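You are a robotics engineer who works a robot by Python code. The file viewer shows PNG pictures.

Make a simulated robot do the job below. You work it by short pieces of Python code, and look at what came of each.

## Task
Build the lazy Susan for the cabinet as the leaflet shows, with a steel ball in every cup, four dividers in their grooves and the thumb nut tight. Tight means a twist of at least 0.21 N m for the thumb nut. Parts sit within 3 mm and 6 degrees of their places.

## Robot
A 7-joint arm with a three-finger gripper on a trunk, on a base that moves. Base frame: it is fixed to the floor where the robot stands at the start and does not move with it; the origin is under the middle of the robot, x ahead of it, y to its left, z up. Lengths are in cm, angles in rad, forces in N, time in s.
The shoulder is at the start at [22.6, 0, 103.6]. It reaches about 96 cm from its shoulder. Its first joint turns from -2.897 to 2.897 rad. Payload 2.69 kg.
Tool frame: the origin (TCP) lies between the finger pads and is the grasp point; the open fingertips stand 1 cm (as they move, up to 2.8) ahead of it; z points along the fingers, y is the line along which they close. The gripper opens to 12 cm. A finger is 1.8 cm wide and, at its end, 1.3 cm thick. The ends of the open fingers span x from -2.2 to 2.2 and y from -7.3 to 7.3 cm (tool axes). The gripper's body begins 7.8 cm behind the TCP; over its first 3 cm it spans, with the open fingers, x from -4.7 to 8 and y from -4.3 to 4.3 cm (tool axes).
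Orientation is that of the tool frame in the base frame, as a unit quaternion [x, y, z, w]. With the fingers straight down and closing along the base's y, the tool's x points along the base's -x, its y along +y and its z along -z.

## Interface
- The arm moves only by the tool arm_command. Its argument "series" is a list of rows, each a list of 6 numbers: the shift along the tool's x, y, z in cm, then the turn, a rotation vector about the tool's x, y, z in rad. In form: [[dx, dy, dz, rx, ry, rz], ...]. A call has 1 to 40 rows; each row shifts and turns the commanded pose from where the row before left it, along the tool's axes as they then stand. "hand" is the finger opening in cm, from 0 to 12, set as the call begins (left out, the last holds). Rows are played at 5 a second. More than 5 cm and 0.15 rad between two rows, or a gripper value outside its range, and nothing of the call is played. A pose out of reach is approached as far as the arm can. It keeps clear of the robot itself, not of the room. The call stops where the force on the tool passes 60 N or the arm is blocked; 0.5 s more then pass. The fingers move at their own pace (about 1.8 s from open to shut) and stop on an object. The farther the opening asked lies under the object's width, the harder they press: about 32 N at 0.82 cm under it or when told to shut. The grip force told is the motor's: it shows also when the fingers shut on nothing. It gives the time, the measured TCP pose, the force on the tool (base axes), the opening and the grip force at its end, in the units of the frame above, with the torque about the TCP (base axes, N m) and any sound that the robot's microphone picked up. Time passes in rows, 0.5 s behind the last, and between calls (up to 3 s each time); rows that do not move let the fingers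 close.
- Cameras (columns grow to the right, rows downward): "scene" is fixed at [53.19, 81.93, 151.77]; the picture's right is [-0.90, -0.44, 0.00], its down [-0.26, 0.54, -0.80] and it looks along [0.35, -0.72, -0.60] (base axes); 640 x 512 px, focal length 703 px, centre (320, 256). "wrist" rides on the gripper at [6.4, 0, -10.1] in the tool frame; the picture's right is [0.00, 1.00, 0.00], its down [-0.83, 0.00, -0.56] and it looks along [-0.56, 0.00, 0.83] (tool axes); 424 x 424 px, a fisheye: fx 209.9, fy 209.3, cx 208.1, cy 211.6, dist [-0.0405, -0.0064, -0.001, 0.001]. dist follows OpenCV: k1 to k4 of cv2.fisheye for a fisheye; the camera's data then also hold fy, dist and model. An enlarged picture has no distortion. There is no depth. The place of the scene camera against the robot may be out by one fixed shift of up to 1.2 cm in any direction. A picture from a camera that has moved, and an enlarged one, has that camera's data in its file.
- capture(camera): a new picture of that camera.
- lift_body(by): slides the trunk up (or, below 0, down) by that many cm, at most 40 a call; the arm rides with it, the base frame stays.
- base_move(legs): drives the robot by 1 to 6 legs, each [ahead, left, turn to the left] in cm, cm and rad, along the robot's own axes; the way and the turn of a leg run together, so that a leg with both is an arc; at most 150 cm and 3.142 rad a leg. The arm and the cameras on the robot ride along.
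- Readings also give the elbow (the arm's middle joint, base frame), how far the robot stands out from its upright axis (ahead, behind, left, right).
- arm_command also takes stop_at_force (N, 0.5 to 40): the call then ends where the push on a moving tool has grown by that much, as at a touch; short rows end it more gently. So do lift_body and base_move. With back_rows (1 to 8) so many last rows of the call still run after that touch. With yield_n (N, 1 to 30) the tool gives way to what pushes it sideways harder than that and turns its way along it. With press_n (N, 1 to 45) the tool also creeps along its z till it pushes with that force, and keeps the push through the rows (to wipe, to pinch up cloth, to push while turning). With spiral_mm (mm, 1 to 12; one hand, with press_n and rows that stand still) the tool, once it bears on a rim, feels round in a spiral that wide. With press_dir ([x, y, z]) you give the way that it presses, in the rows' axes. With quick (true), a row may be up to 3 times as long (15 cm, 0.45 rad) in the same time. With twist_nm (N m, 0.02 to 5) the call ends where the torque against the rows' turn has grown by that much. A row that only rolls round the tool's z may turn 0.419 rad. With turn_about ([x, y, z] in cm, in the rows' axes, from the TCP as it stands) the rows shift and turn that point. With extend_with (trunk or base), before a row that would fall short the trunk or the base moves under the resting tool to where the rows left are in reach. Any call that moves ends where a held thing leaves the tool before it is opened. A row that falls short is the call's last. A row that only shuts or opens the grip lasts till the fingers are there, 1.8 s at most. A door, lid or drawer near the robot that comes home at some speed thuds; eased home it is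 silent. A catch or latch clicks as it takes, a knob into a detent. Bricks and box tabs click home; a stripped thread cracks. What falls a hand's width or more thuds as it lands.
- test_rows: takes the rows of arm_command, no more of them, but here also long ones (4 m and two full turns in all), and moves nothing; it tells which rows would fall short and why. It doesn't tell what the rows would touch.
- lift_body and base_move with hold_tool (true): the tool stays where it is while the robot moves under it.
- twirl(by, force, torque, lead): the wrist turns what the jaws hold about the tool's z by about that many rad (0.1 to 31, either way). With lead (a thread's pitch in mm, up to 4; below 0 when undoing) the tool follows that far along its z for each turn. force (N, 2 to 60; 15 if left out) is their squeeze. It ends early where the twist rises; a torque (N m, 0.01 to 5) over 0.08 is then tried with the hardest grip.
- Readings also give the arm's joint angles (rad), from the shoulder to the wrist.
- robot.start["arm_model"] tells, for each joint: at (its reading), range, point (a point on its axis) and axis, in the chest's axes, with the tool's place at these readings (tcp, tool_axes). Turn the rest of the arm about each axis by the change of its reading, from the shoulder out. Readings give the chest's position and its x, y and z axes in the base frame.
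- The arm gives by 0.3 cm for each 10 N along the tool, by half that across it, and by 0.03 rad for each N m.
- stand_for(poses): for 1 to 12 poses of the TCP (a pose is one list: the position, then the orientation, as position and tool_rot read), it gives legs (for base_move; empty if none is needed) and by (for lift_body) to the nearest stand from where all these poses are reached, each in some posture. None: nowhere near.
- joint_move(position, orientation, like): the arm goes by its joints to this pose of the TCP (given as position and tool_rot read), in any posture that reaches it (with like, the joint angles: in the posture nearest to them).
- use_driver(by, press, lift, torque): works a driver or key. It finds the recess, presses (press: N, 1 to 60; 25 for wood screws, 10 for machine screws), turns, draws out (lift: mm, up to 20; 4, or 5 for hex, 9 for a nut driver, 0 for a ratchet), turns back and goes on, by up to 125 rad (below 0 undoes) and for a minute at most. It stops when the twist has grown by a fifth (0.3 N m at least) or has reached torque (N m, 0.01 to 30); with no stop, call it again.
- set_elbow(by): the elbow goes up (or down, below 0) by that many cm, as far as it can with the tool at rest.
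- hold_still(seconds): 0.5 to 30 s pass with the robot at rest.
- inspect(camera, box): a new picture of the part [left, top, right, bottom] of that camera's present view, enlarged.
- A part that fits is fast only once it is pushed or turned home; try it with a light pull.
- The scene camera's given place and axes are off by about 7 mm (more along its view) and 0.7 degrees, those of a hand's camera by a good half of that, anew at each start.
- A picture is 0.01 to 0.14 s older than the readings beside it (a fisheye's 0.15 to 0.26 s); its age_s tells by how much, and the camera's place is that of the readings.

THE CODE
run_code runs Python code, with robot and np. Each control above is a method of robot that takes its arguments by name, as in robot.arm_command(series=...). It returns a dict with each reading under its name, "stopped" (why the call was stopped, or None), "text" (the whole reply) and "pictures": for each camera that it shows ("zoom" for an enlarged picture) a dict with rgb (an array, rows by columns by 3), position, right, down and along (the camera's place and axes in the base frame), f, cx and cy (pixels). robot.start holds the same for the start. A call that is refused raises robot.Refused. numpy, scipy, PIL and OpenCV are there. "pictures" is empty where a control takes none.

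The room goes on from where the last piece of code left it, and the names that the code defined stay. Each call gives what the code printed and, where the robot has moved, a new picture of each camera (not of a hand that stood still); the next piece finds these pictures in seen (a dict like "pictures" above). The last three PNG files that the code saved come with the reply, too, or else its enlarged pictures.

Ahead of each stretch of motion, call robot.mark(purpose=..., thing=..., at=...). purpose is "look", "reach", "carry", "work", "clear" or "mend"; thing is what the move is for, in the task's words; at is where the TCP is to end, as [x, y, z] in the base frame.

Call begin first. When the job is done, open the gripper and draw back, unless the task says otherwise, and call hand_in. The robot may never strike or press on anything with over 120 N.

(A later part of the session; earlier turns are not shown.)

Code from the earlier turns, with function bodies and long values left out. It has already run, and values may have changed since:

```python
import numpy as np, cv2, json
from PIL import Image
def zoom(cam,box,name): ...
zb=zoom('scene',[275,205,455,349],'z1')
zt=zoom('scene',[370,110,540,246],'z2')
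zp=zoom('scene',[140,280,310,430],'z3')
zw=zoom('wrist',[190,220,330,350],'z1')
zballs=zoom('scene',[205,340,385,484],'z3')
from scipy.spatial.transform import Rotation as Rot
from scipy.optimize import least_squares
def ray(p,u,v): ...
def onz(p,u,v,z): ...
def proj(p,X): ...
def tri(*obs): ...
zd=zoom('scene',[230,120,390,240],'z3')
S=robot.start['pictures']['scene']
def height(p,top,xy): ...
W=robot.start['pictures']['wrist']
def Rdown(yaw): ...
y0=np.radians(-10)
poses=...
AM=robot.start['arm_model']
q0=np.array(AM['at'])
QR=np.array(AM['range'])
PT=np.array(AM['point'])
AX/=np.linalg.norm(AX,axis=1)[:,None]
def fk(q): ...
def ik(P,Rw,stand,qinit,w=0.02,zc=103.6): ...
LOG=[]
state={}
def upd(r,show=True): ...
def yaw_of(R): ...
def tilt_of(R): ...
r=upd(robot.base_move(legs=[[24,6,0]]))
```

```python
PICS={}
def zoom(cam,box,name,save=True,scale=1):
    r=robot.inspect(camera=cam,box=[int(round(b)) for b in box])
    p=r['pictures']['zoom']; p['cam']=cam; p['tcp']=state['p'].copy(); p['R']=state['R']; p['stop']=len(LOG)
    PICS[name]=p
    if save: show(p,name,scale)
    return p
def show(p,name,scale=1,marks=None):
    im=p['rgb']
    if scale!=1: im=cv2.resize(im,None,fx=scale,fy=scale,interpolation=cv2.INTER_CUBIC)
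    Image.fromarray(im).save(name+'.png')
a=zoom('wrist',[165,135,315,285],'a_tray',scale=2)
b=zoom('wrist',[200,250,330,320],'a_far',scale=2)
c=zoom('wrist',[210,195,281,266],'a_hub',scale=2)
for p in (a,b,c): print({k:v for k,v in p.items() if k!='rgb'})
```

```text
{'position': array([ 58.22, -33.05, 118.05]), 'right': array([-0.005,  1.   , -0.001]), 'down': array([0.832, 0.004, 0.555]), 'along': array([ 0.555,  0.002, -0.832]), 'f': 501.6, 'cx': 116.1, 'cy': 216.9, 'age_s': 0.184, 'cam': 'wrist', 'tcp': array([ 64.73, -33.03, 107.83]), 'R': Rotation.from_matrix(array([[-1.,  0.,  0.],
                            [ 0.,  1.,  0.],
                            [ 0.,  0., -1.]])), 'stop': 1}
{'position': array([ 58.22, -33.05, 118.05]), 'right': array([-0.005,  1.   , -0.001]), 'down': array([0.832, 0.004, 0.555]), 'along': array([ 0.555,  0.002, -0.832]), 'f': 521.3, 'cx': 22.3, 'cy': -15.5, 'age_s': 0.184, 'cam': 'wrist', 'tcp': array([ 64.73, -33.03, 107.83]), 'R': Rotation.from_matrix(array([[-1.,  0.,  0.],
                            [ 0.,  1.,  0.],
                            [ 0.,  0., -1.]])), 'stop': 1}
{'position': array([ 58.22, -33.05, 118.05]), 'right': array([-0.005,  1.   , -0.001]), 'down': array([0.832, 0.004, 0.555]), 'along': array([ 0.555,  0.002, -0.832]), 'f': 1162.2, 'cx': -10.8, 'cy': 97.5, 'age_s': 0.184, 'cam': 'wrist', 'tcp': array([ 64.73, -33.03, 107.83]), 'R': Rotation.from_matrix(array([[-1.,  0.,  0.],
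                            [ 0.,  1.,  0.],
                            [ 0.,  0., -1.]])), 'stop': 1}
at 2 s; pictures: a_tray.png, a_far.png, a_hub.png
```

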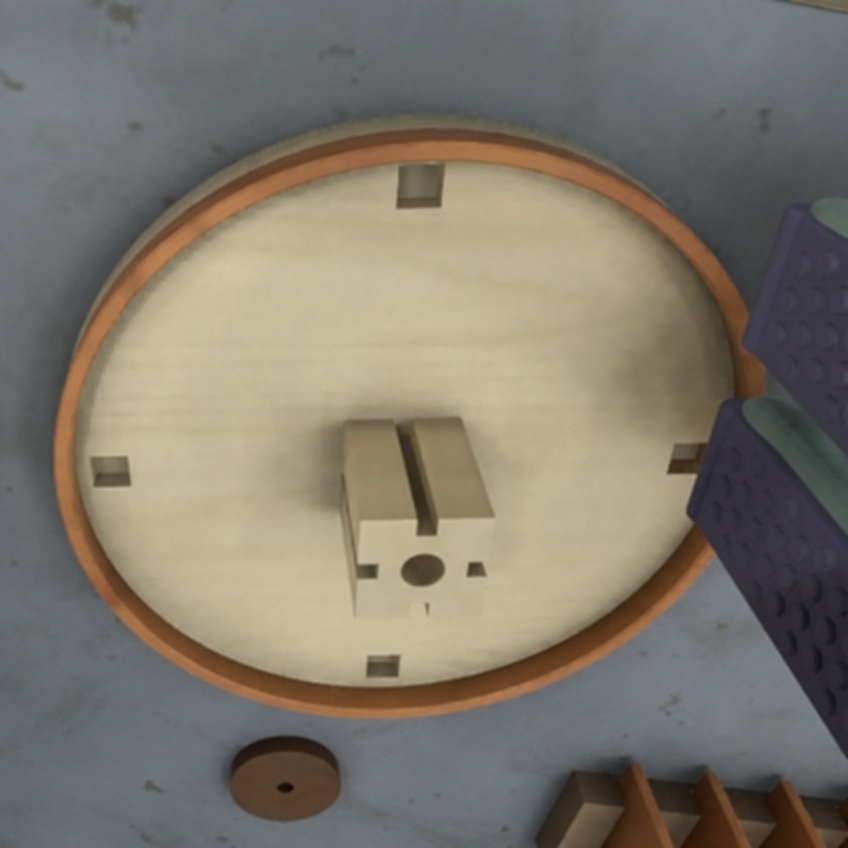

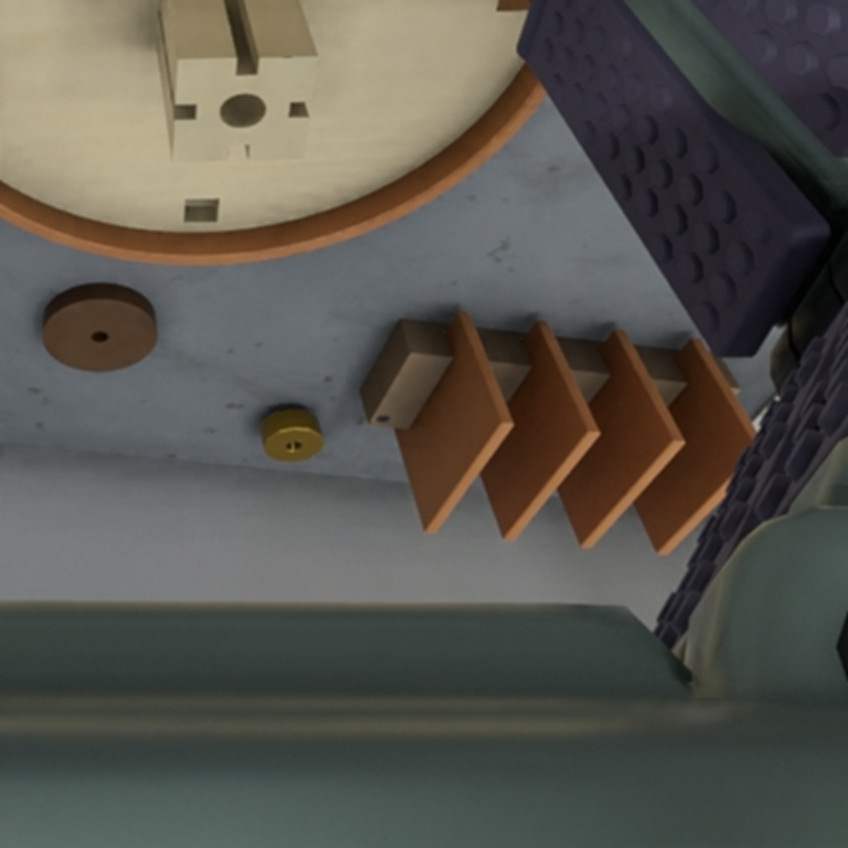

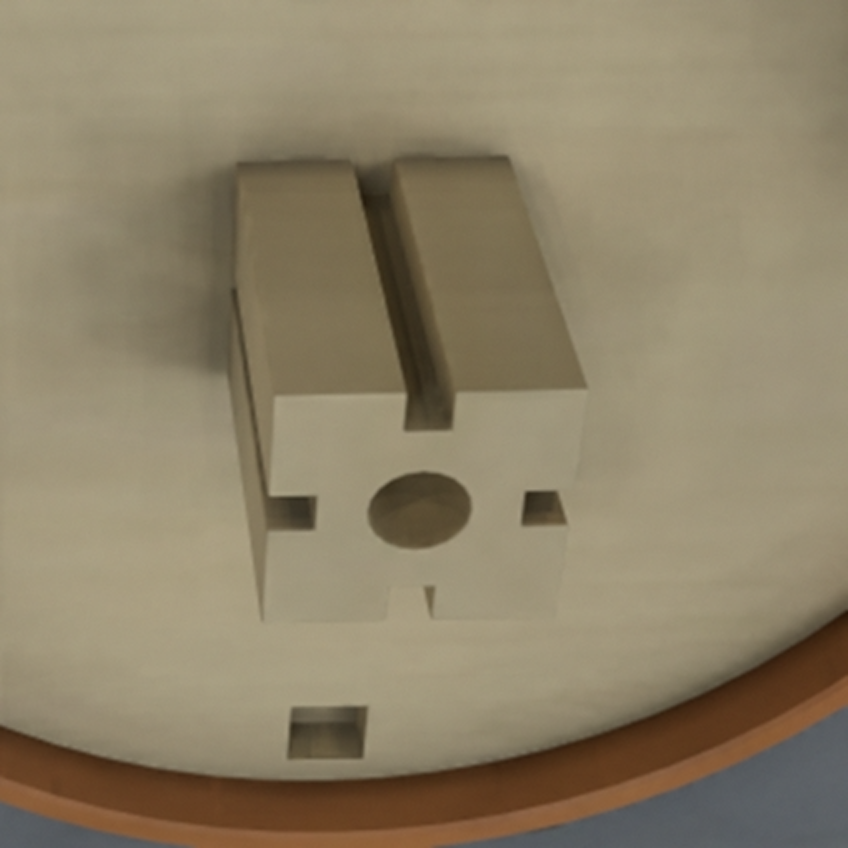

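```python
from scipy.spatial.transform import Slerp
cmd={'p':np.array([64.75,-33.03,107.87]),'R':Rdown(0.0),'yaw':0.0}
def Ry(deg): return Rdown(np.radians(deg))
def path_poses(wps,v=4.0,w=0.14,rad=3.0,start=None,ease=True):
    # wps: list of (x,y,z,yawdeg); corners rounded
    s=np.r_[cmd['p'],cmd['yaw']] if start is None else np.array(start,float)
    P=[s]+[np.array(q,float) for q in wps]
    def L(a,b): return max(np.linalg.norm((b-a)[:3])/v,abs(np.radians(b[3]-a[3]))/w,1e-9)
    pts=[P[0]]
    for i in range(1,len(P)-1):
        a,b,c=P[i-1],P[i],P[i+1]
        la=max(np.linalg.norm((b-a)[:3]),1e-6);lc=max(np.linalg.norm((c-b)[:3]),1e-6)
        ri=rad[i-1] if hasattr(rad,'__len__') else rad
        A=b+(a-b)*min(0.5 if i>1 else 0.9,ri/la);C=b+(c-b)*min(0.5 if i<len(P)-2 else 0.9,ri/lc)
        for t in np.linspace(0,1,15): pts.append((1-t)**2*A+2*t*(1-t)*b+t*t*C)
    pts.append(P[-1]);pts=np.array(pts)
    cum=np.r_[0,np.cumsum([L(pts[i],pts[i+1]) for i in range(len(pts)-1)])]
    tot=cum[-1]
    n=int(np.ceil(tot))
    while True:
        n=max(n,1)
        wts=np.array([min(1,(i+1)/2.5,(n-i)/3.5) for i in range(n)]) if ease else np.ones(n)
        if wts.sum()>=tot: break
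        n+=1
    ss=np.cumsum(wts)/wts.sum()*tot
    return [np.array([np.interp(x,cum,pts[:,k]) for k in range(4)]) for x in ss]
def rows_for(poses,p0=None,R0=None):
    p=cmd['p'].copy() if p0 is None else p0; R=cmd['R'] if R0 is None else R0; rows=[]
    for q in poses:
        Rn=Ry(q[3])*TILT
        d=R.inv().apply(q[:3]-p); rv=(R.inv()*Rn).as_rotvec()
        rows.append([round(float(x),5) for x in np.r_[d,rv]]); p=q[:3].copy(); R=Rn
    return rows,p,R
TILT=Rot.identity()
def go(wps,hand=None,v=4.0,w=0.14,rad=3.0,pre=0,post=0,test=False,ease=True,**kw):
    poses=path_poses(wps,v,w,rad,ease=ease)
    rows,p,R=rows_for(poses)
    rows=[[0.]*6]*pre+rows+[[0.]*6]*post
    if test:
        print(len(rows),'rows');print(robot.test_rows(series=rows)['text']);return
    a=dict(series=rows,**kw)
    if hand is not None: a['hand']=hand
    r=upd(robot.arm_command(**a))
    if r['stopped'] is None:
        cmd.update(p=p,R=R,yaw=float(poses[-1][3]))
        print('   read-cmd',state['p']-cmd['p'],'rot',(state['R']*cmd['R'].inv()).as_rotvec())
    else:
        print(r['text'])
        y=yaw_of(state['R']); y+=360*round((cmd['yaw']-y)/360)
        cmd.update(p=state['p'].copy(),R=state['R'],yaw=y)
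    LOG[-1]['cmd']=(cmd['p'].copy(),cmd['R'])
    state['pics']=r['pictures']
    return r
go([(72,3,106,25),(78,22,100,80),(76.9,26.2,90,80)],test=True)
go([(72,3,106,10),(78,22,100,-10),(76.9,26.2,90,-10)],test=True)
go([(72,3,106,10),(78,22,100,-10),(83.7,38.7,90,-10)],test=True)
print(onz(b,146,222,87))
```

```text
21 rows
every row is in reach
20 rows
every row is in reach
22 rows
would fall short: row 20, 21, 22 (row 20: joint 6, 7 at its end (1 is at the shoulder); short by 0.7 cm and 0.0 rad; another posture of the arm reaches the last pose; with extend_with the robot looks for a place from which the rows are in reach)
[108.299 -20.088  87.   ]
at 2 s; pictures: scene, wrist
```

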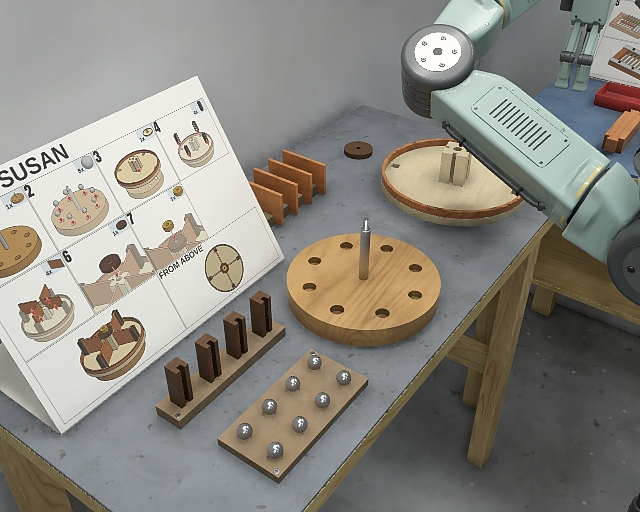

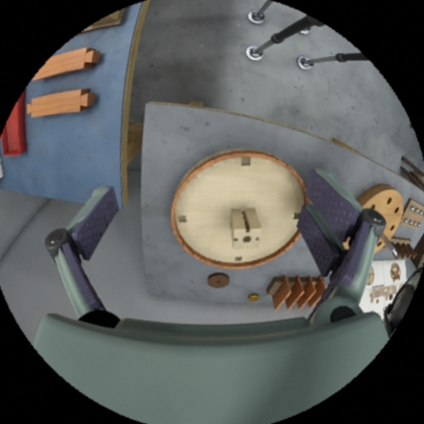

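```python
r=go([(72,3,104,25)])
w=r['pictures']['wrist']; print({k:v for k,v in w.items() if k!='rgb'})
print(r['tool_rot'])
```

```text
t 5.0 p [72.1, 3.11, 104.12] yaw 24.71 tilt [ 0.004 -0.001] F [1.3, 0.7, 0.4] Tq [-0.03, 0.04, 0.02] grip 12.0 0.0 stop None
   q [-1.18, 1.878, 0.869, 2.327, 0.852, 1.812, 1.358] elbow [61.73, 35.86, 116.78] chest [36.63, 5.93, 103.58]
    {"joints allow a turn about the tool's z of": [1.745, -0.524]}
   read-cmd [0.1  0.11 0.12] rot [-0.001 -0.004 -0.005]
Traceback (most recent call last):
  File "code13", line 3, in <module>
    w=r['pictures']['wrist']; print({k:v for k,v in w.items() if k!='rgb'})
      ~~~~~~~~~~~~~^^^^^^^^^
KeyError: 'wrist'
at 5 s; pictures: scene, wrist
```

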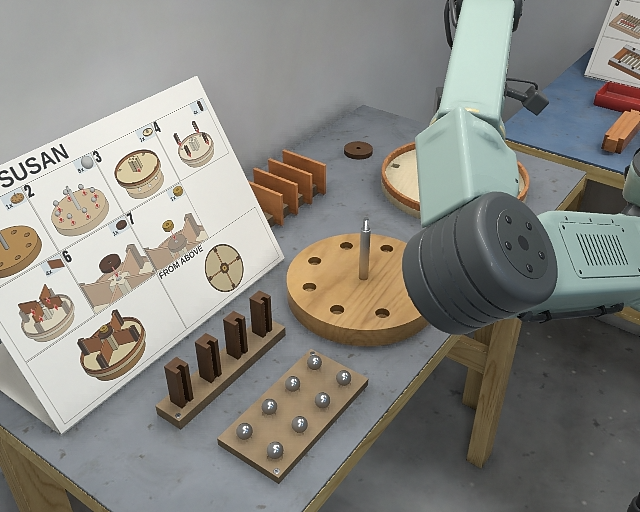

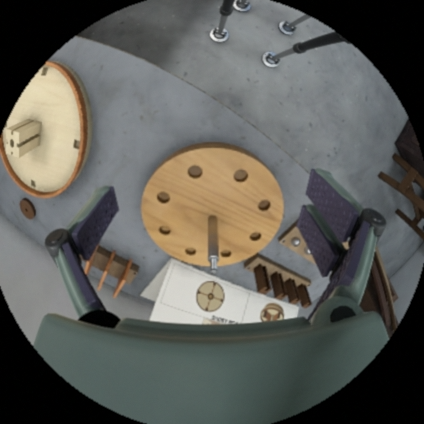

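```python
w=seen['wrist']; print({k:v for k,v in w.items() if k!='rgb'})
print(state['r']['text'])
PICS['b_full']=dict(w,cam='wrist',tcp=state['p'].copy(),R=state['R'],stop=len(LOG))
b1=zoom('wrist',[136,132,290,286],'b_base',scale=2)
b2=zoom('wrist',[150,150,221,221],'b_q1',save=False)
b3=zoom('wrist',[208,150,279,221],'b_q2',save=False)
b4=zoom('wrist',[150,205,221,276],'b_q3',save=False)
b5=zoom('wrist',[205,205,276,276],'b_q4',save=False)
im=np.vstack([np.hstack([b2['rgb'],b3['rgb']]),np.hstack([b4['rgb'],b5['rgb']])]);Image.fromarray(im).save('quad.png')
b6=zoom('wrist',[240,215,320,310],'b_posts',scale=2)
for yw in [60,80,125,170,215,260,-45,-70]:
    print(yw,end=' ');go([(82,8,104,yw)],test=True)
```

```text
{'position': array([ 66.12,   0.26, 114.26]), 'right': array([-0.422,  0.907, -0.004]), 'down': array([0.751, 0.352, 0.559]), 'along': array([ 0.508,  0.233, -0.829]), 'f': 209.9, 'cx': 208.1, 'cy': 211.6, 'fy': 209.3, 'dist': array([-0.041, -0.006, -0.001,  0.001]), 'model': 'fisheye', 'age_s': 0.168}
clock: 5.0
position: [72.1, 3.11, 104.12]
tool_rot: [-0.214, 0.977, -0.001, 0.002]
wrist_force: [1.3, 0.7, 0.4]
torque: [-0.03, 0.04, 0.02]
grip_width: 12.0
grip_force: 0.0
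joint angles: [-1.18, 1.878, 0.869, 2.327, 0.852, 1.812, 1.358]
elbow: [61.73, 35.86, 116.78]
joints allow a turn about the tool's z of: [1.745, -0.524]
trunk travel left (down, up): [-61.3, 0.0]
robot x, y, heading: [24.07, 5.81, -0.001]
stands out: [53.0, 30.6, 36.3, 30.6]
chest position: [36.63, 5.93, 103.58]
chest axes: [[1.0, -0.0008, -0.0002], [0.0008, 1.0, 0.0001], [0.0002, -0.0001, 1.0]]
60 7 rows
every row is in reach
80 9 rows
every row is in reach
125 15 rows
every row is in reach
170 21 rows
every row is in reach
215 26 rows
every row is in reach
260 32 rows
every row is in reach
-45 11 rows
every row is in reach
-70 14 rows
would fall short: row 12, 13, 14 (row 12: joint 6, 7 at its end (1 is at the shoulder); short by 0.4 cm and 0.052 rad; another posture of the arm reaches the last pose; with extend_with the robot looks for a place from which the rows are in reach)
at 5 s; pictures: scene, wrist, b_base.png, quad.png, b_posts.png
```

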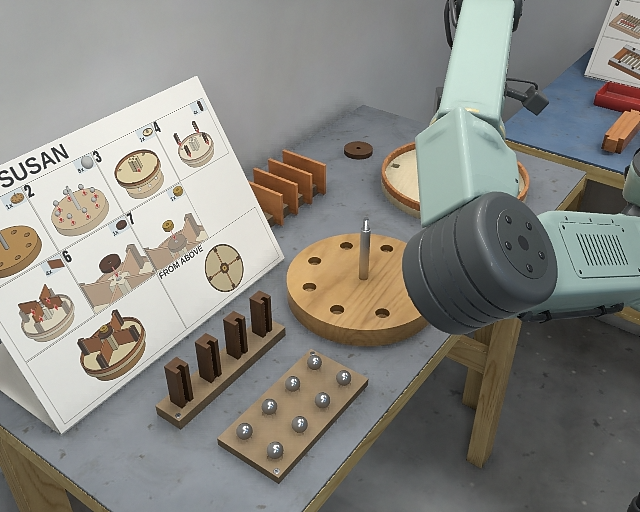

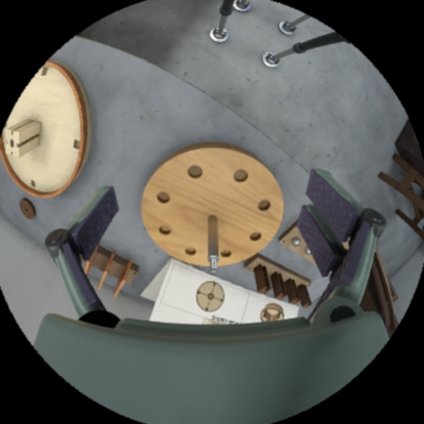

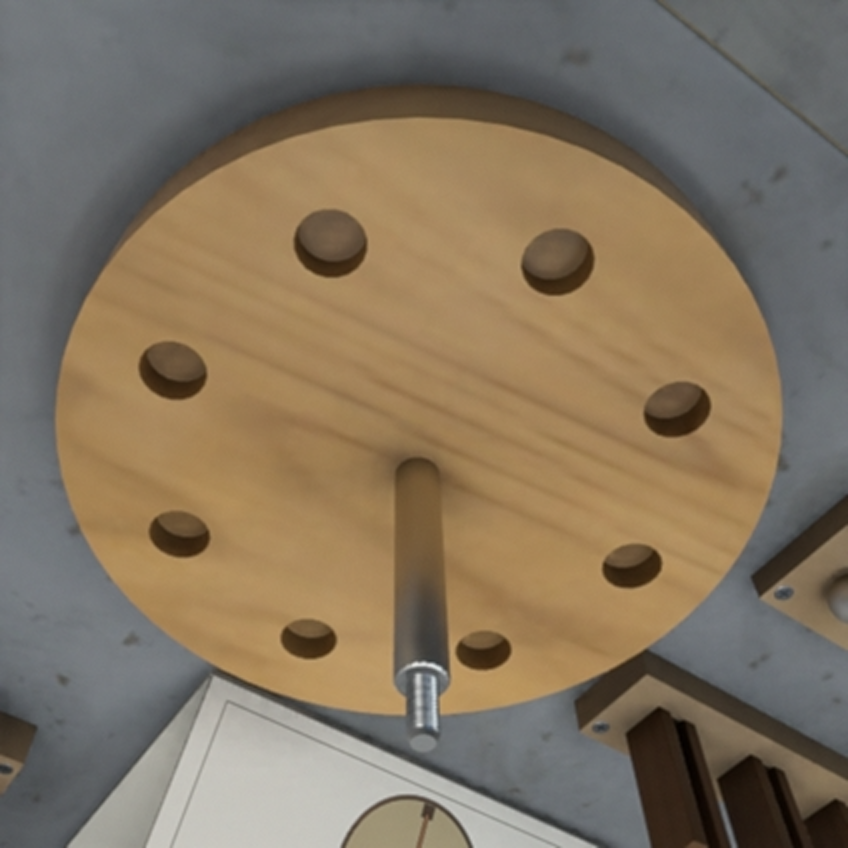

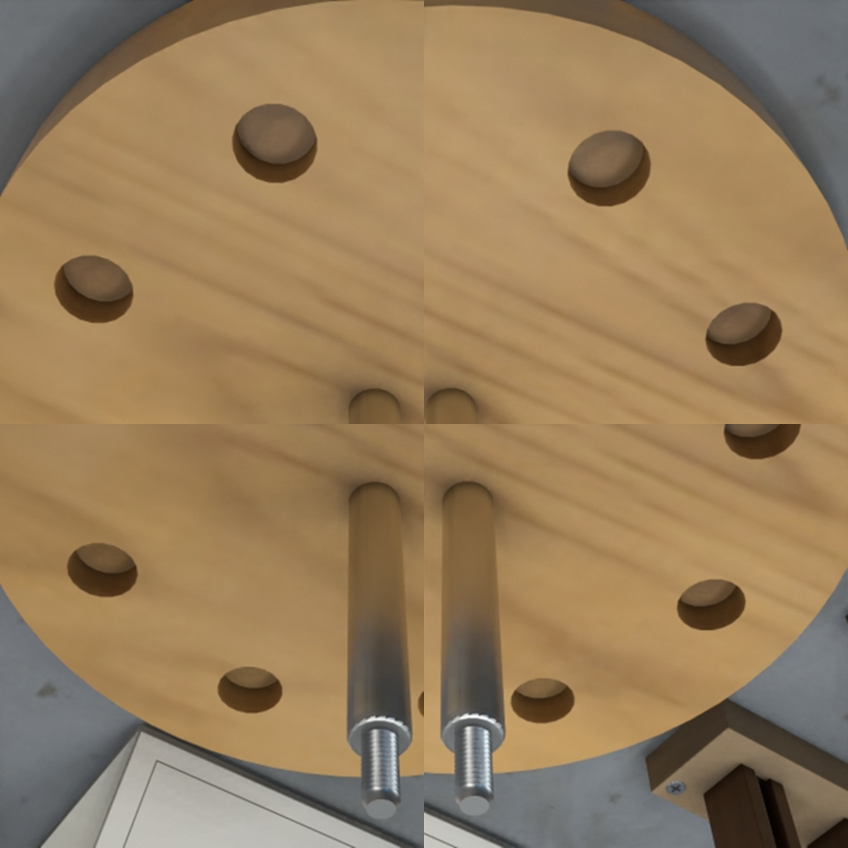

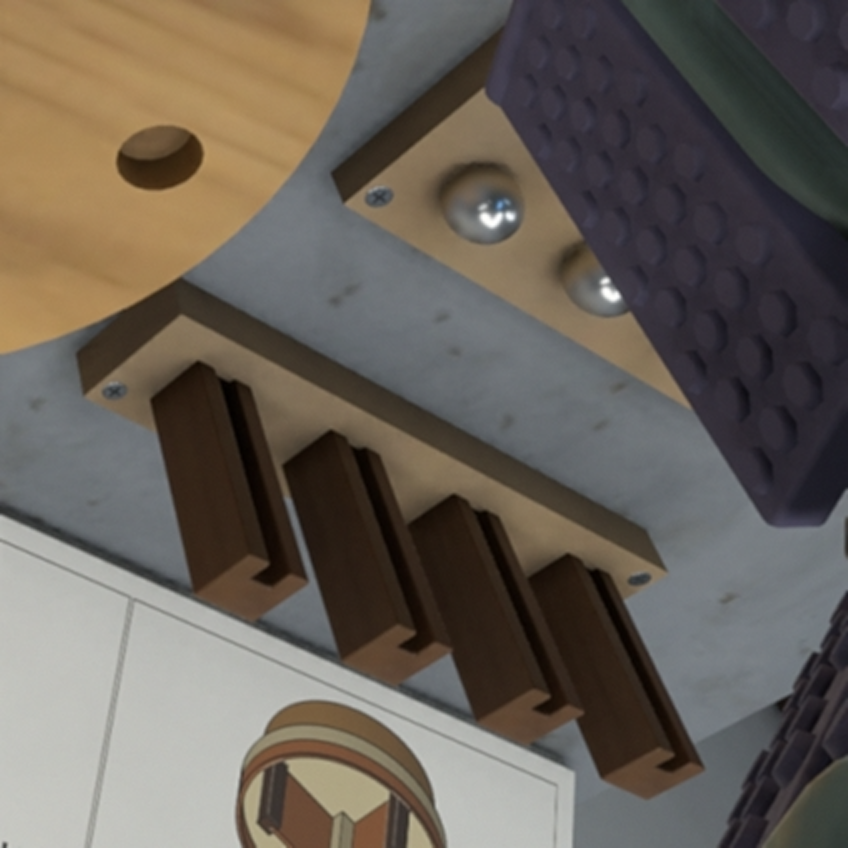

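```python
r=go([(74.5,17,103.5,62),(76.8,25.5,95,80)],hand=3.4,rad=5)
def full(name):
    w=robot.capture(camera='wrist')['pictures']['wrist']
    PICS[name]=dict(w,cam='wrist',tcp=state['p'].copy(),R=state['R'],stop=len(LOG)); return PICS[name]
w=full('c_full');print({k:v for k,v in w.items() if k not in('rgb','R')})
c1=zoom('wrist',[130,90,310,270],'c_balls',scale=2)
```

```text
t 7.5 p [76.96, 25.54, 94.93] yaw 79.86 tilt [-0.002 -0.001] F [-0.2, 0.2, 0.2] Tq [0.01, 0.01, 0.0] grip 3.41 0.0 stop None
   q [-1.721, 1.803, 1.248, 2.192, 1.189, 1.688, 1.215] elbow [44.52, 40.98, 112.95] chest [36.61, 5.94, 103.61]
    {"joints allow a turn about the tool's z of": [1.745, -0.873]}
   read-cmd [ 0.16  0.04 -0.07] rot [-0.001  0.002 -0.002]
{'position': array([ 75.85,  19.13, 105.16]), 'right': array([-0.985,  0.173,  0.001]), 'down': array([0.144, 0.821, 0.552]), 'along': array([ 0.095,  0.544, -0.834]), 'f': 209.9, 'cx': 208.1, 'cy': 211.6, 'fy': 209.3, 'dist': array([-0.041, -0.006, -0.001,  0.001]), 'model': 'fisheye', 'age_s': 0.169, 'cam': 'wrist', 'tcp': array([76.96, 25.54, 94.93]), 'stop': 3}
at 7 s; pictures: scene, wrist, c_balls.png
```

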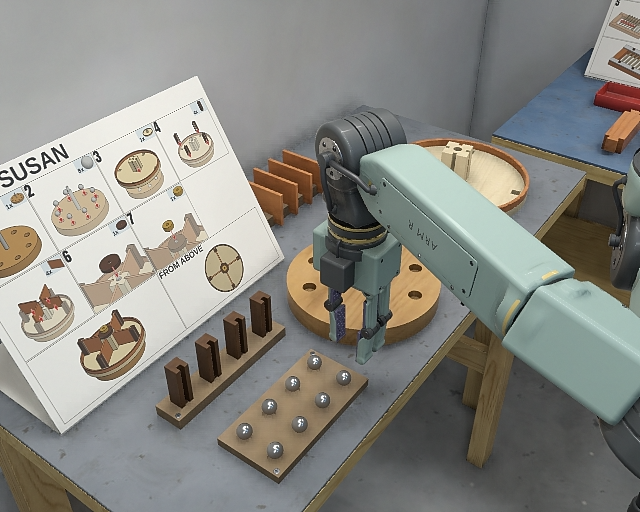

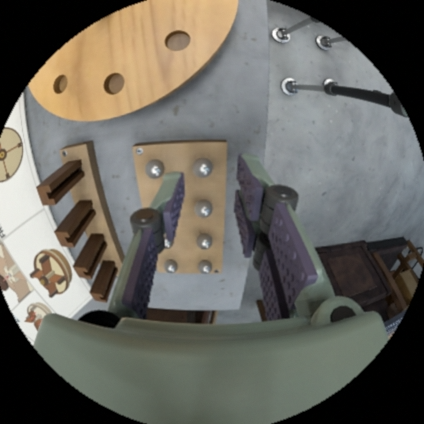

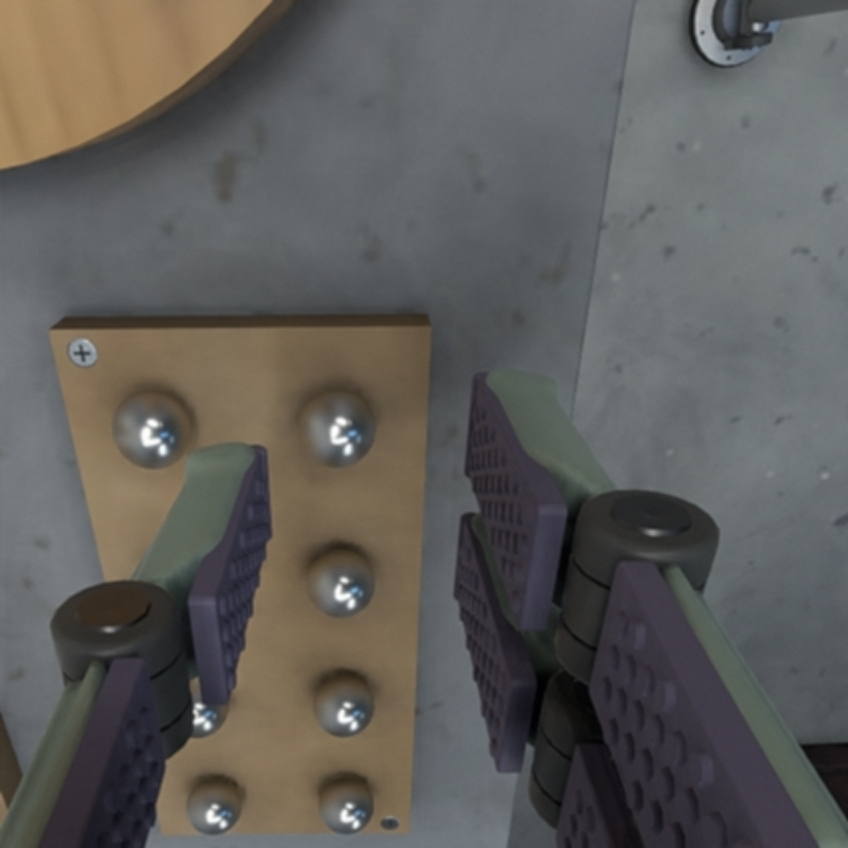

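```python
def zoom_at(cam,X,name,half=35.5,save=False,scale=1):
    base=S if cam=='scene' else robot.capture(camera='wrist')['pictures']['wrist']
    u,v=proj(base,X)[0]
    if cam=='scene':
        hw,hh=half*1.25,half
        u=np.clip(u,hw,640-hw);v=np.clip(v,hh,512-hh)
    else:
        hw=hh=half; u=np.clip(u,hw,424-hw);v=np.clip(v,hh,424-hh)
    return zoom(cam,[u-hw,v-hh,u+hw,v+hh],name,save=save,scale=scale)
def tile(names,out,cols=2,scale=1):
    ims=[PICS[n]['rgb'] if isinstance(n,str) else n for n in names]
    h=max(i.shape[0] for i in ims);w=max(i.shape[1] for i in ims)
    rows=(len(ims)+cols-1)//cols
    im=np.zeros((rows*h,cols*w,3),np.uint8)
    for k,i in enumerate(ims): im[(k//cols)*h:(k//cols)*h+i.shape[0],(k%cols)*w:(k%cols)*w+i.shape[1]]=i
    if scale!=1: im=cv2.resize(im,None,fx=scale,fy=scale,interpolation=cv2.INTER_CUBIC)
    Image.fromarray(im).save(out+'.png')
zoom('wrist',[142,6,213,77],'c_cup1',save=False)
zoom('wrist',[50,48,130,118],'c_cup2',save=False)
zoom('wrist',[125,130,196,201],'c_b1',save=False)
zoom('wrist',[185,145,256,216],'c_b2',save=False)
zoom('wrist',[160,210,231,281],'c_b3',save=False)
zoom('wrist',[30,135,120,225],'c_p1',save=False)
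tile(['c_cup1','c_cup2','c_b1','c_b2','c_b3','c_p1'],'t1',cols=3)
zoom('scene',[300,290,406,375],'c_sfing',scale=2)
zoom('scene',[280,200,440,380],'c_sgrip',scale=1.5)
```

```text
at 7 s; pictures: t1.png, c_sfing.png, c_sgrip.png
```

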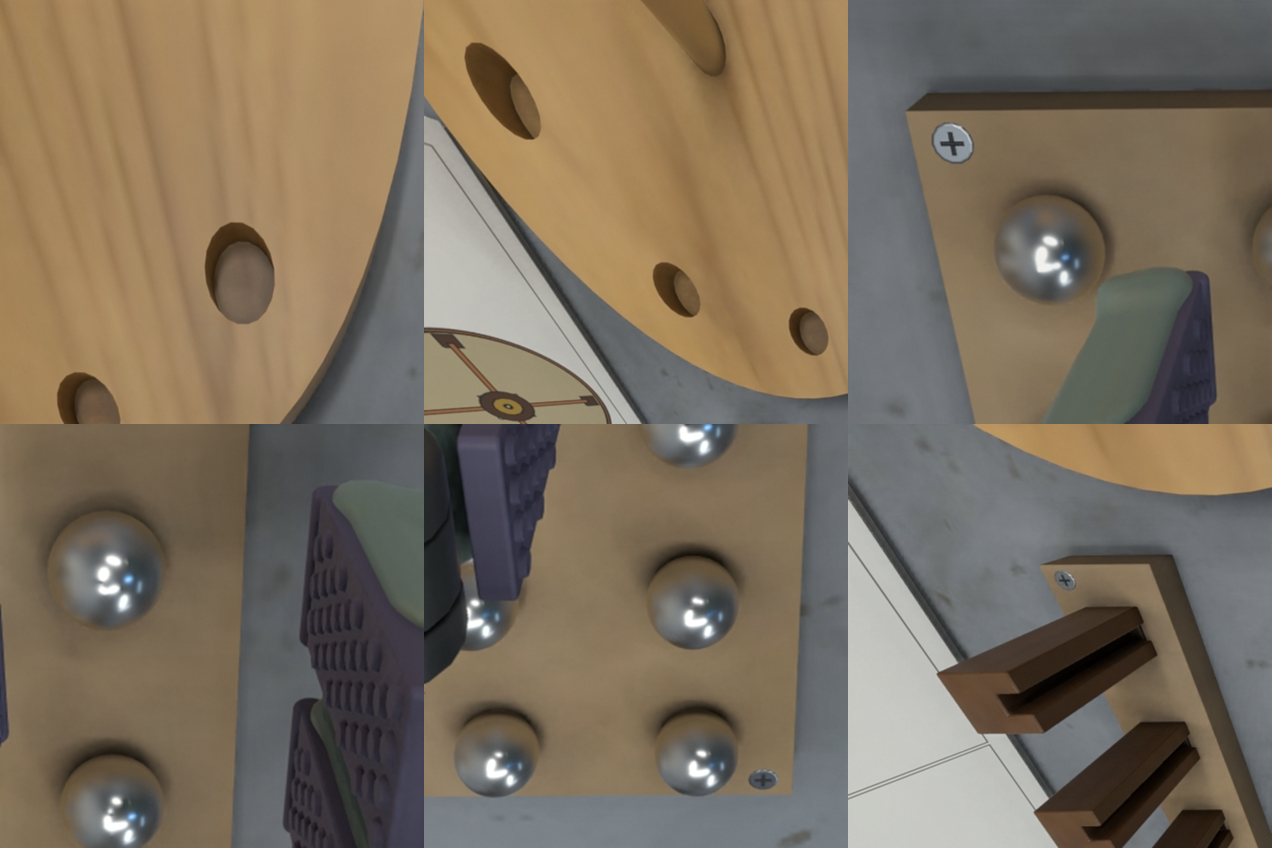

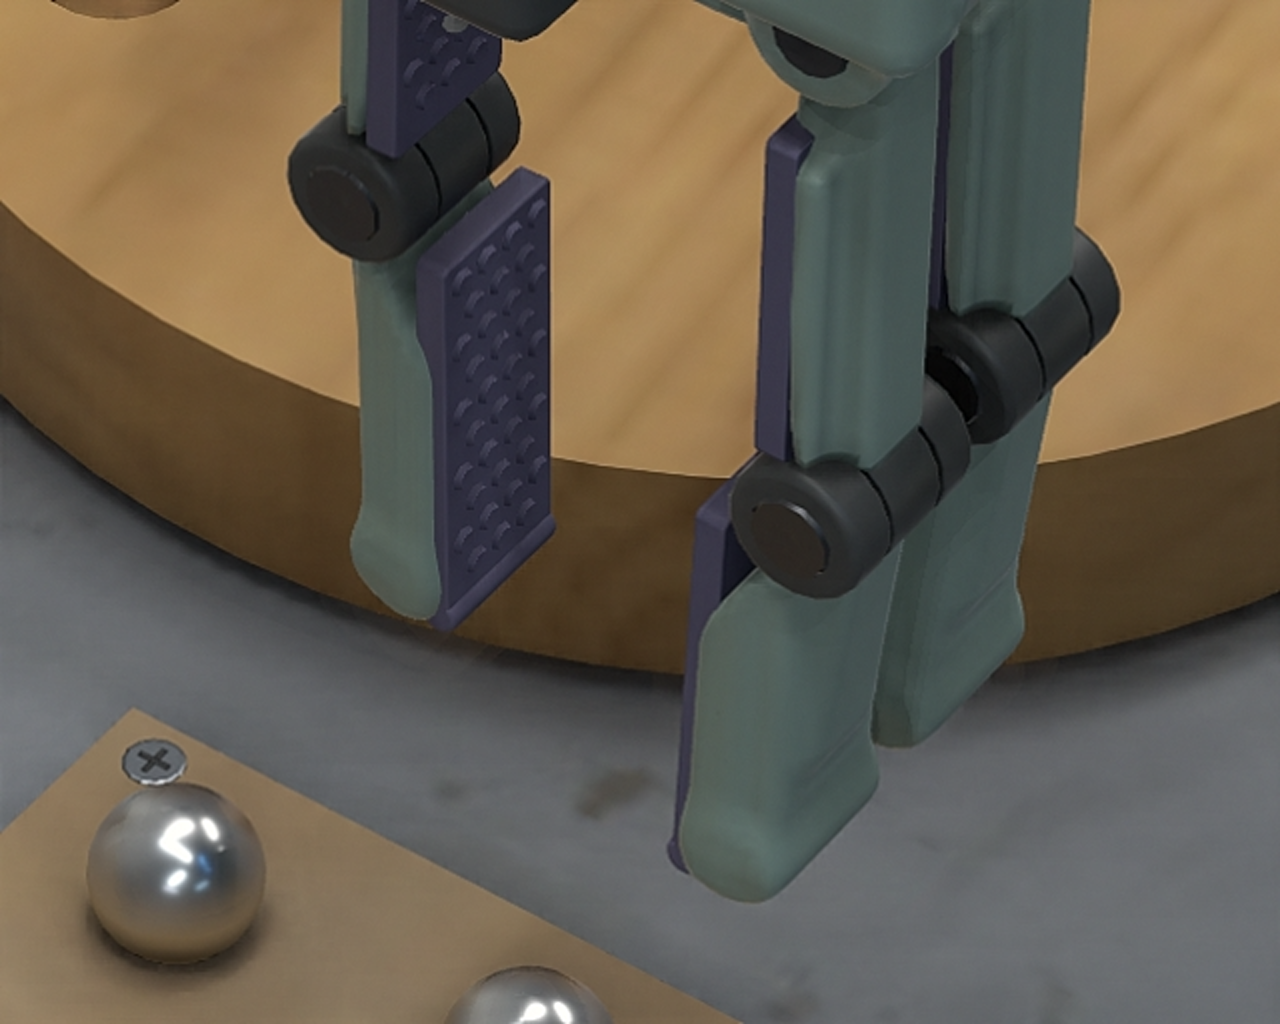

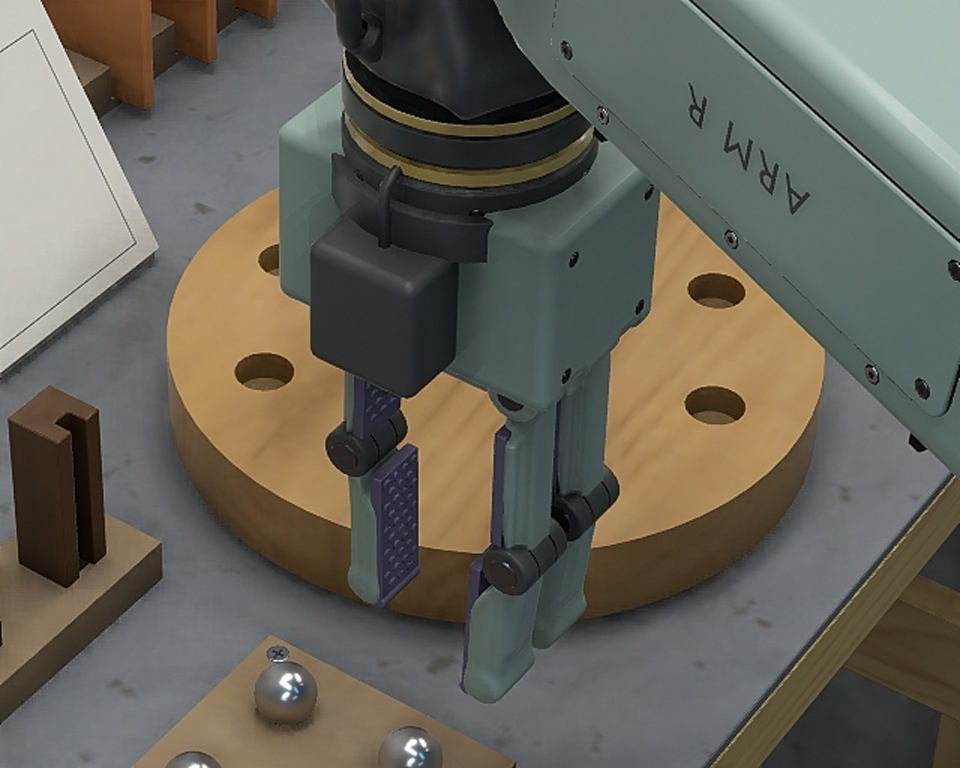

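```python
from scipy.ndimage import map_coordinates, gaussian_filter
for n,p in dict(zb=zb,zt=zt,zp=zp,zd=zd,zballs=zballs).items():
    p['cam']='scene';p['stop']=-1;PICS[n]=p
zw.update(cam='wrist',stop=0);PICS['zw']=zw
def sample(img,uv):
    return np.stack([map_coordinates(img[...,k],[uv[...,1]-0.5,uv[...,0]-0.5],order=1,mode='nearest') for k in range(3)],-1)
def onz_many(p,uv,z):
    return np.array([onz(p,u,v,z) for u,v in uv])
def fit_circle(p,c,r,search=0.25,n=90,angs=None,iters=3,sig=0.8,fixr=False,dbg=None,sign=0):
    img=gaussian_filter(p['rgb'].astype(float),(sig,sig,0));c=np.array(c,float).copy();H,Wd=img.shape[:2]
    A=np.linspace(0,2*np.pi,n,endpoint=False) if angs is None else np.radians(angs)
    for it in range(iters):
        ts=np.linspace(-search,search,41);E=[];wt=[]
        for a in A:
            d=np.array([np.cos(a),np.sin(a),0]);uv=proj(p,c+np.outer(r+ts,d))
            if uv.min()<2 or uv[:,0].max()>Wd-2 or uv[:,1].max()>H-2: continue
            s=sample(img,uv);g=np.gradient(s,axis=0)
            g=np.linalg.norm(g,axis=1) if sign==0 else sign*g.sum(1)
            k=int(np.argmax(g[1:-1]))+1
            den=g[k-1]-2*g[k]+g[k+1];off=np.clip(0.5*(g[k-1]-g[k+1])/den,-1,1) if den<0 else 0
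            E.append(c+d*(r+ts[k]+off*(ts[1]-ts[0])));wt.append(g[k])
        E=np.array(E)
        f=lambda x:np.hypot(E[:,0]-x[0],E[:,1]-x[1])-(r if fixr else x[2])
        s=least_squares(f,[c[0],c[1],r],loss='cauchy',f_scale=max(0.015,search/12))
        c[:2]=s.x[:2]; r=r if fixr else s.x[2]; search=max(search*0.55,0.08)
    if dbg is not None: dbg.append(proj(p,E))
    return c,r,float(np.median(np.abs(s.fun)))
OBS=[] # (pic,landmark,u,v,sigma px)
def add(pic,lm,u,v,s=1.0): OBS.append((pic,lm,float(u),float(v),s))
def add_circle(pic,lm,u,v,z,r,s=0.5,**kw):
    p=PICS[pic];c,rr,e=fit_circle(p,onz(p,u,v,z),r,**kw);uv=proj(p,c)[0];add(pic,lm,*uv,s);print(pic,lm,c,round(rr,3),round(e,3))
cup_px=[(254,145),(397,155),(499,224),(498,320),(382,385),(221,372),(122,292),(141,199)]
# cups 0..7 at angles -48,-93,-138,177,132,87,42,-3
for i,q in enumerate(cup_px): add_circle('zb','cup%d'%i,*q,88.5,1.0)
for pic,i,q in [('b_q1',2,(275,143)),('b_q1',1,(94,289)),('b_q2',3,(185,168)),('b_q2',4,(320,334)),('b_q3',0,(102,146)),('b_q3',7,(250,266)),('b_q4',6,(119,276)),('b_q4',5,(287,180)),
                ('c_cup1',4,(240,273)),('c_cup2',4,(384,331)),('c_cup2',5,(253,290)),('c_cup2',6,(79,91))]:
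    if pic=='c_cup2': continue
    add_circle(pic,'cup%d'%i,*q,88.5,1.0)
for q in [(384,331),(253,290),(79,91)]: print(onz(PICS['c_cup2'],*q,88.5))
print(onz(PICS['c_cup1'],240,273,88.5))
```

```text
zb cup0 [87.436  1.947 88.5  ] 0.984 0.008
zb cup1 [81.62 -0.07 88.5 ] 0.987 0.01
zb cup2 [76.075  2.61  88.5  ] 0.984 0.007
zb cup3 [74.046  8.418 88.5  ] 0.984 0.008
zb cup4 [76.727 13.953 88.5  ] 0.987 0.006
zb cup5 [82.545 15.964 88.5  ] 0.987 0.006
zb cup6 [88.092 13.287 88.5  ] 0.984 0.008
zb cup7 [90.12   7.482 88.5  ] 0.986 0.007
b_q1 cup2 [76.868  3.269 88.5  ] 0.989 0.003
b_q1 cup1 [82.43   0.662 88.5  ] 0.985 0.005
b_q2 cup3 [74.759  9.071 88.5  ] 0.988 0.004
b_q2 cup4 [77.358 14.644 88.5  ] 0.986 0.005
b_q3 cup0 [88.188  2.767 88.5  ] 0.982 0.004
b_q3 cup7 [90.768  8.33  88.5  ] 0.978 0.006
b_q4 cup6 [88.691 14.131 88.5  ] 0.983 0.005
b_q4 cup5 [83.134 16.753 88.5  ] 0.983 0.006
c_cup1 cup4 [77.339 14.233 88.5  ] 0.997 0.004
[83.149 16.289 88.5  ]
[88.717 13.711 88.5  ]
[90.862  7.857 88.5  ]
[77.325 14.18  88.5  ]
at 7 s; pictures: none, as the robot has not moved
```

```python
for i,q in [(5,(384,331)),(6,(253,290)),(7,(79,91))]: add_circle('c_cup2','cup%d'%i,*q,88.5,1.0,s=1.0)
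add('zb','axtop',324,47,1.5);add('b_q3','axtop',381,384,1.5);add('b_q4','axtop',49,381,1.5)
add('zballs','sA',382.5,46.5);add('c_sfing','sA',77,380.5);add('b_posts','sA',189,98.5);add('c_b1','sA',104.5,143.5)
add('zballs','sB',254.5,466);add('c_b3','sB',338.5,355.5)
add('b_posts','sC',57.3,195.3);add('c_p1','sC',216.5,155.5)
add('zp','sD',160.5,462.5);add('b_posts','sD',319.3,289.7)
add_circle('zt','hub',330,147,93,0.75);add_circle('a_hub','hub',210,255,93,0.75)
add_circle('zd','cap',514,128,86.5,0.44,search=0.2);add_circle('a_tray','cap',142.7,393.7,86.5,0.44,search=0.2,s=1.0)
add('zt','sockW',548,310,1.5);add('a_tray','sockW',210.3,93.5,1.0)
add('zt','sockE',96,210,1.5);add('a_tray','sockE',191.5,333,1.0);add('a_hub','sockE',163.7,366.3,1.0)
# post corners
add('zp','p0a',404,62,1.5);add('c_p1','p0a',129,308,2);
CAL={'w':np.zeros(6),'s':np.zeros(6),'stops':{}}
LM={}
def corr(p,cal=None,usestop=True):
    cal=CAL if cal is None else cal
    q=dict(p);M=np.stack([p['right'],p['down'],p['along']],1)
    U,_,Vt=np.linalg.svd(M);M=U@Vt
    x=cal['w'] if p['cam']=='wrist' else cal['s']
    pos=np.array(p['position'])+M@x[:3];M=M@Rot.from_rotvec(x[3:]).as_matrix()
    if usestop and p['cam']=='wrist' and p['stop'] in cal['stops']:
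        y=cal['stops'][p['stop']];pos=pos+y[:3];M=Rot.from_rotvec(y[3:]).as_matrix()@M
    q.update(position=pos,right=M[:,0],down=M[:,1],along=M[:,2]);return q
def bundle(sp=0.04,sr=0.0015,verbose=True):
    names=sorted({o[1] for o in OBS if sum(1 for k in OBS if k[1]==o[1])>1})
    obs=[o for o in OBS if o[1] in names]
    stops=sorted({PICS[o[0]]['stop'] for o in obs if PICS[o[0]]['cam']=='wrist'})
    X0=[LM[n] if n in LM else tri(*[(corr(PICS[o[0]]),o[2],o[3]) for o in obs if o[1]==n])[0] for n in names]
    x0=np.r_[CAL['w'],CAL['s'],np.concatenate([CAL['stops'].get(s,np.zeros(6)) for s in stops]),np.ravel(X0)]
    pics=sorted({o[0] for o in obs})
    def unpack(x):
        cal={'w':x[:6],'s':x[6:12],'stops':{s:x[12+6*i:18+6*i] for i,s in enumerate(stops)}}
        return cal,dict(zip(names,x[12+6*len(stops):].reshape(-1,3)))
    def f(x):
        cal,lm=unpack(x);C={n:corr(PICS[n],cal) for n in pics}
        res=[(proj(C[o[0]],lm[o[1]])[0]-o[2:4])/o[4] for o in obs]
        pri=[cal['w']/np.r_[[0.3]*3,[0.005]*3],cal['s']/np.r_[[0.8]*3,[0.008]*3]]+[y/np.r_[[sp]*3,[sr]*3] for y in cal['stops'].values()]
        zs=np.array([lm[n][2] for n in names if n.startswith('cup')]);pri.append((zs-zs.mean())/0.005)
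        return np.concatenate(res+pri)
    s=least_squares(f,x0,loss='soft_l1',f_scale=2.0,x_scale='jac')
    cal,lm=unpack(s.x);CAL.update(cal);LM.update(lm)
    cov=np.linalg.inv(s.jac.T@s.jac);sd=np.sqrt(np.diag(cov))
    if verbose:
        print('w',np.round(CAL['w'],4).tolist(),sd[:6]);print('s',np.round(CAL['s'],4).tolist(),sd[6:12])
        for k,y in CAL['stops'].items(): print('stop',k,y[:3],y[3:]*1000)
        for i,n in enumerate(names): print(n,LM[n],sd[12+6*len(stops)+3*i:][:3])
        rr=s.fun[:2*len(obs)].reshape(-1,2);print('rms',np.sqrt((rr**2).mean()),[(o[0],o[1],np.round(e,1).tolist()) for o,e in zip(obs,rr) if np.abs(e).max()>2.2])
OBS[:]=[o for o in OBS if o[1]!='p0a']
bundle()
```

```text
c_cup2 cup5 [83.13  16.358 88.5  ] 0.985 0.008
c_cup2 cup6 [88.739 13.745 88.5  ] 0.989 0.008
c_cup2 cup7 [90.881  7.919 88.5  ] 0.994 0.006
zt hub [ 79.245 -27.056  93.   ] 0.737 0.013
a_hub hub [ 80.336 -26.669  93.   ] 0.727 0.005
zd cap [ 99.614 -31.079  86.5  ] 0.424 0.01
a_tray cap [100.335 -30.231  86.5  ] 0.352 0.035
w [-0.131, 0.0464, -0.0121, -0.0044, -0.0032, -0.0003] [0.179 0.191 0.245 0.002 0.003 0.003]
s [-0.1431, -0.0239, 0.4806, 0.0005, -0.0079, -0.009] [0.355 0.295 0.501 0.002 0.003 0.002]
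stop 1 [-0.004 -0.002  0.008] [-0.093 -0.665 -0.139]
stop 2 [ 0.003  0.002 -0.017] [-0.169  0.239  0.01 ]
stop 3 [0.001 0.001 0.009] [-0.016 -0.094 -0.005]
axtop [82.922  8.499 98.969] [0.214 0.155 0.309]
cap [100.929 -30.519  86.535] [0.27  0.268 0.322]
cup0 [88.267  2.591 88.787] [0.234 0.187 0.332]
cup1 [82.525  0.507 88.787] [0.2   0.181 0.332]
cup2 [76.995  3.1   88.787] [0.17  0.158 0.332]
cup3 [74.908  8.85  88.787] [0.16  0.133 0.332]
cup4 [77.501 14.378 88.787] [0.176 0.127 0.332]
cup5 [83.239 16.467 88.788] [0.213 0.14  0.332]
cup6 [88.773 13.875 88.787] [0.246 0.157 0.332]
cup7 [90.853  8.122 88.786] [0.254 0.176 0.332]
hub [ 80.64  -26.872  92.982] [0.186 0.193 0.302]
sA [83.412 23.422 86.692] [0.217 0.144 0.335]
sB [78.737 41.29  86.635] [0.208 0.212 0.325]
sC [92.033 20.923 87.145] [0.294 0.166 0.355]
sD [92.668 39.97  87.04 ] [0.294 0.221 0.334]
sockE [ 91.66  -26.511  86.974] [0.239 0.22  0.318]
sockW [ 69.62  -27.231  87.044] [0.163 0.183 0.32 ]
rms 0.22815629642715674 []
at 7 s; pictures: none, as the robot has not moved
```

```python
zoom('wrist',[140,168,225,253],'c_padL',scale=2.5)
zoom('wrist',[205,150,315,260],'c_padR',scale=2.5)
Rt=state['R'];P=state['p']
def totool(X,P=None,R=None): return (state['R'] if R is None else R).inv().apply(np.array(X)-(state['p'] if P is None else P))
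for n in ['a_hub','b_q1','c_b1']:
    p=PICS[n];M=np.stack([p['right'],p['down'],p['along']],1)
    print(n,p['R'].inv().apply(p['position']-p['tcp']),p['R'].inv().as_matrix()@M)
```

```text
a_hub [  6.51  -0.02 -10.22] [[ 0.005 -0.832 -0.555]
 [ 1.     0.004  0.002]
 [ 0.001 -0.555  0.832]]
b_q1 [  6.588  -0.118 -10.163] [[ 0.004 -0.831 -0.556]
 [ 1.     0.004  0.002]
 [ 0.001 -0.556  0.831]]
c_b1 [  6.521  -0.023 -10.22 ] [[ 0.004 -0.833 -0.554]
 [ 1.     0.003  0.001]
 [ 0.001 -0.554  0.833]]
at 7 s; pictures: c_padL.png, c_padR.png
```

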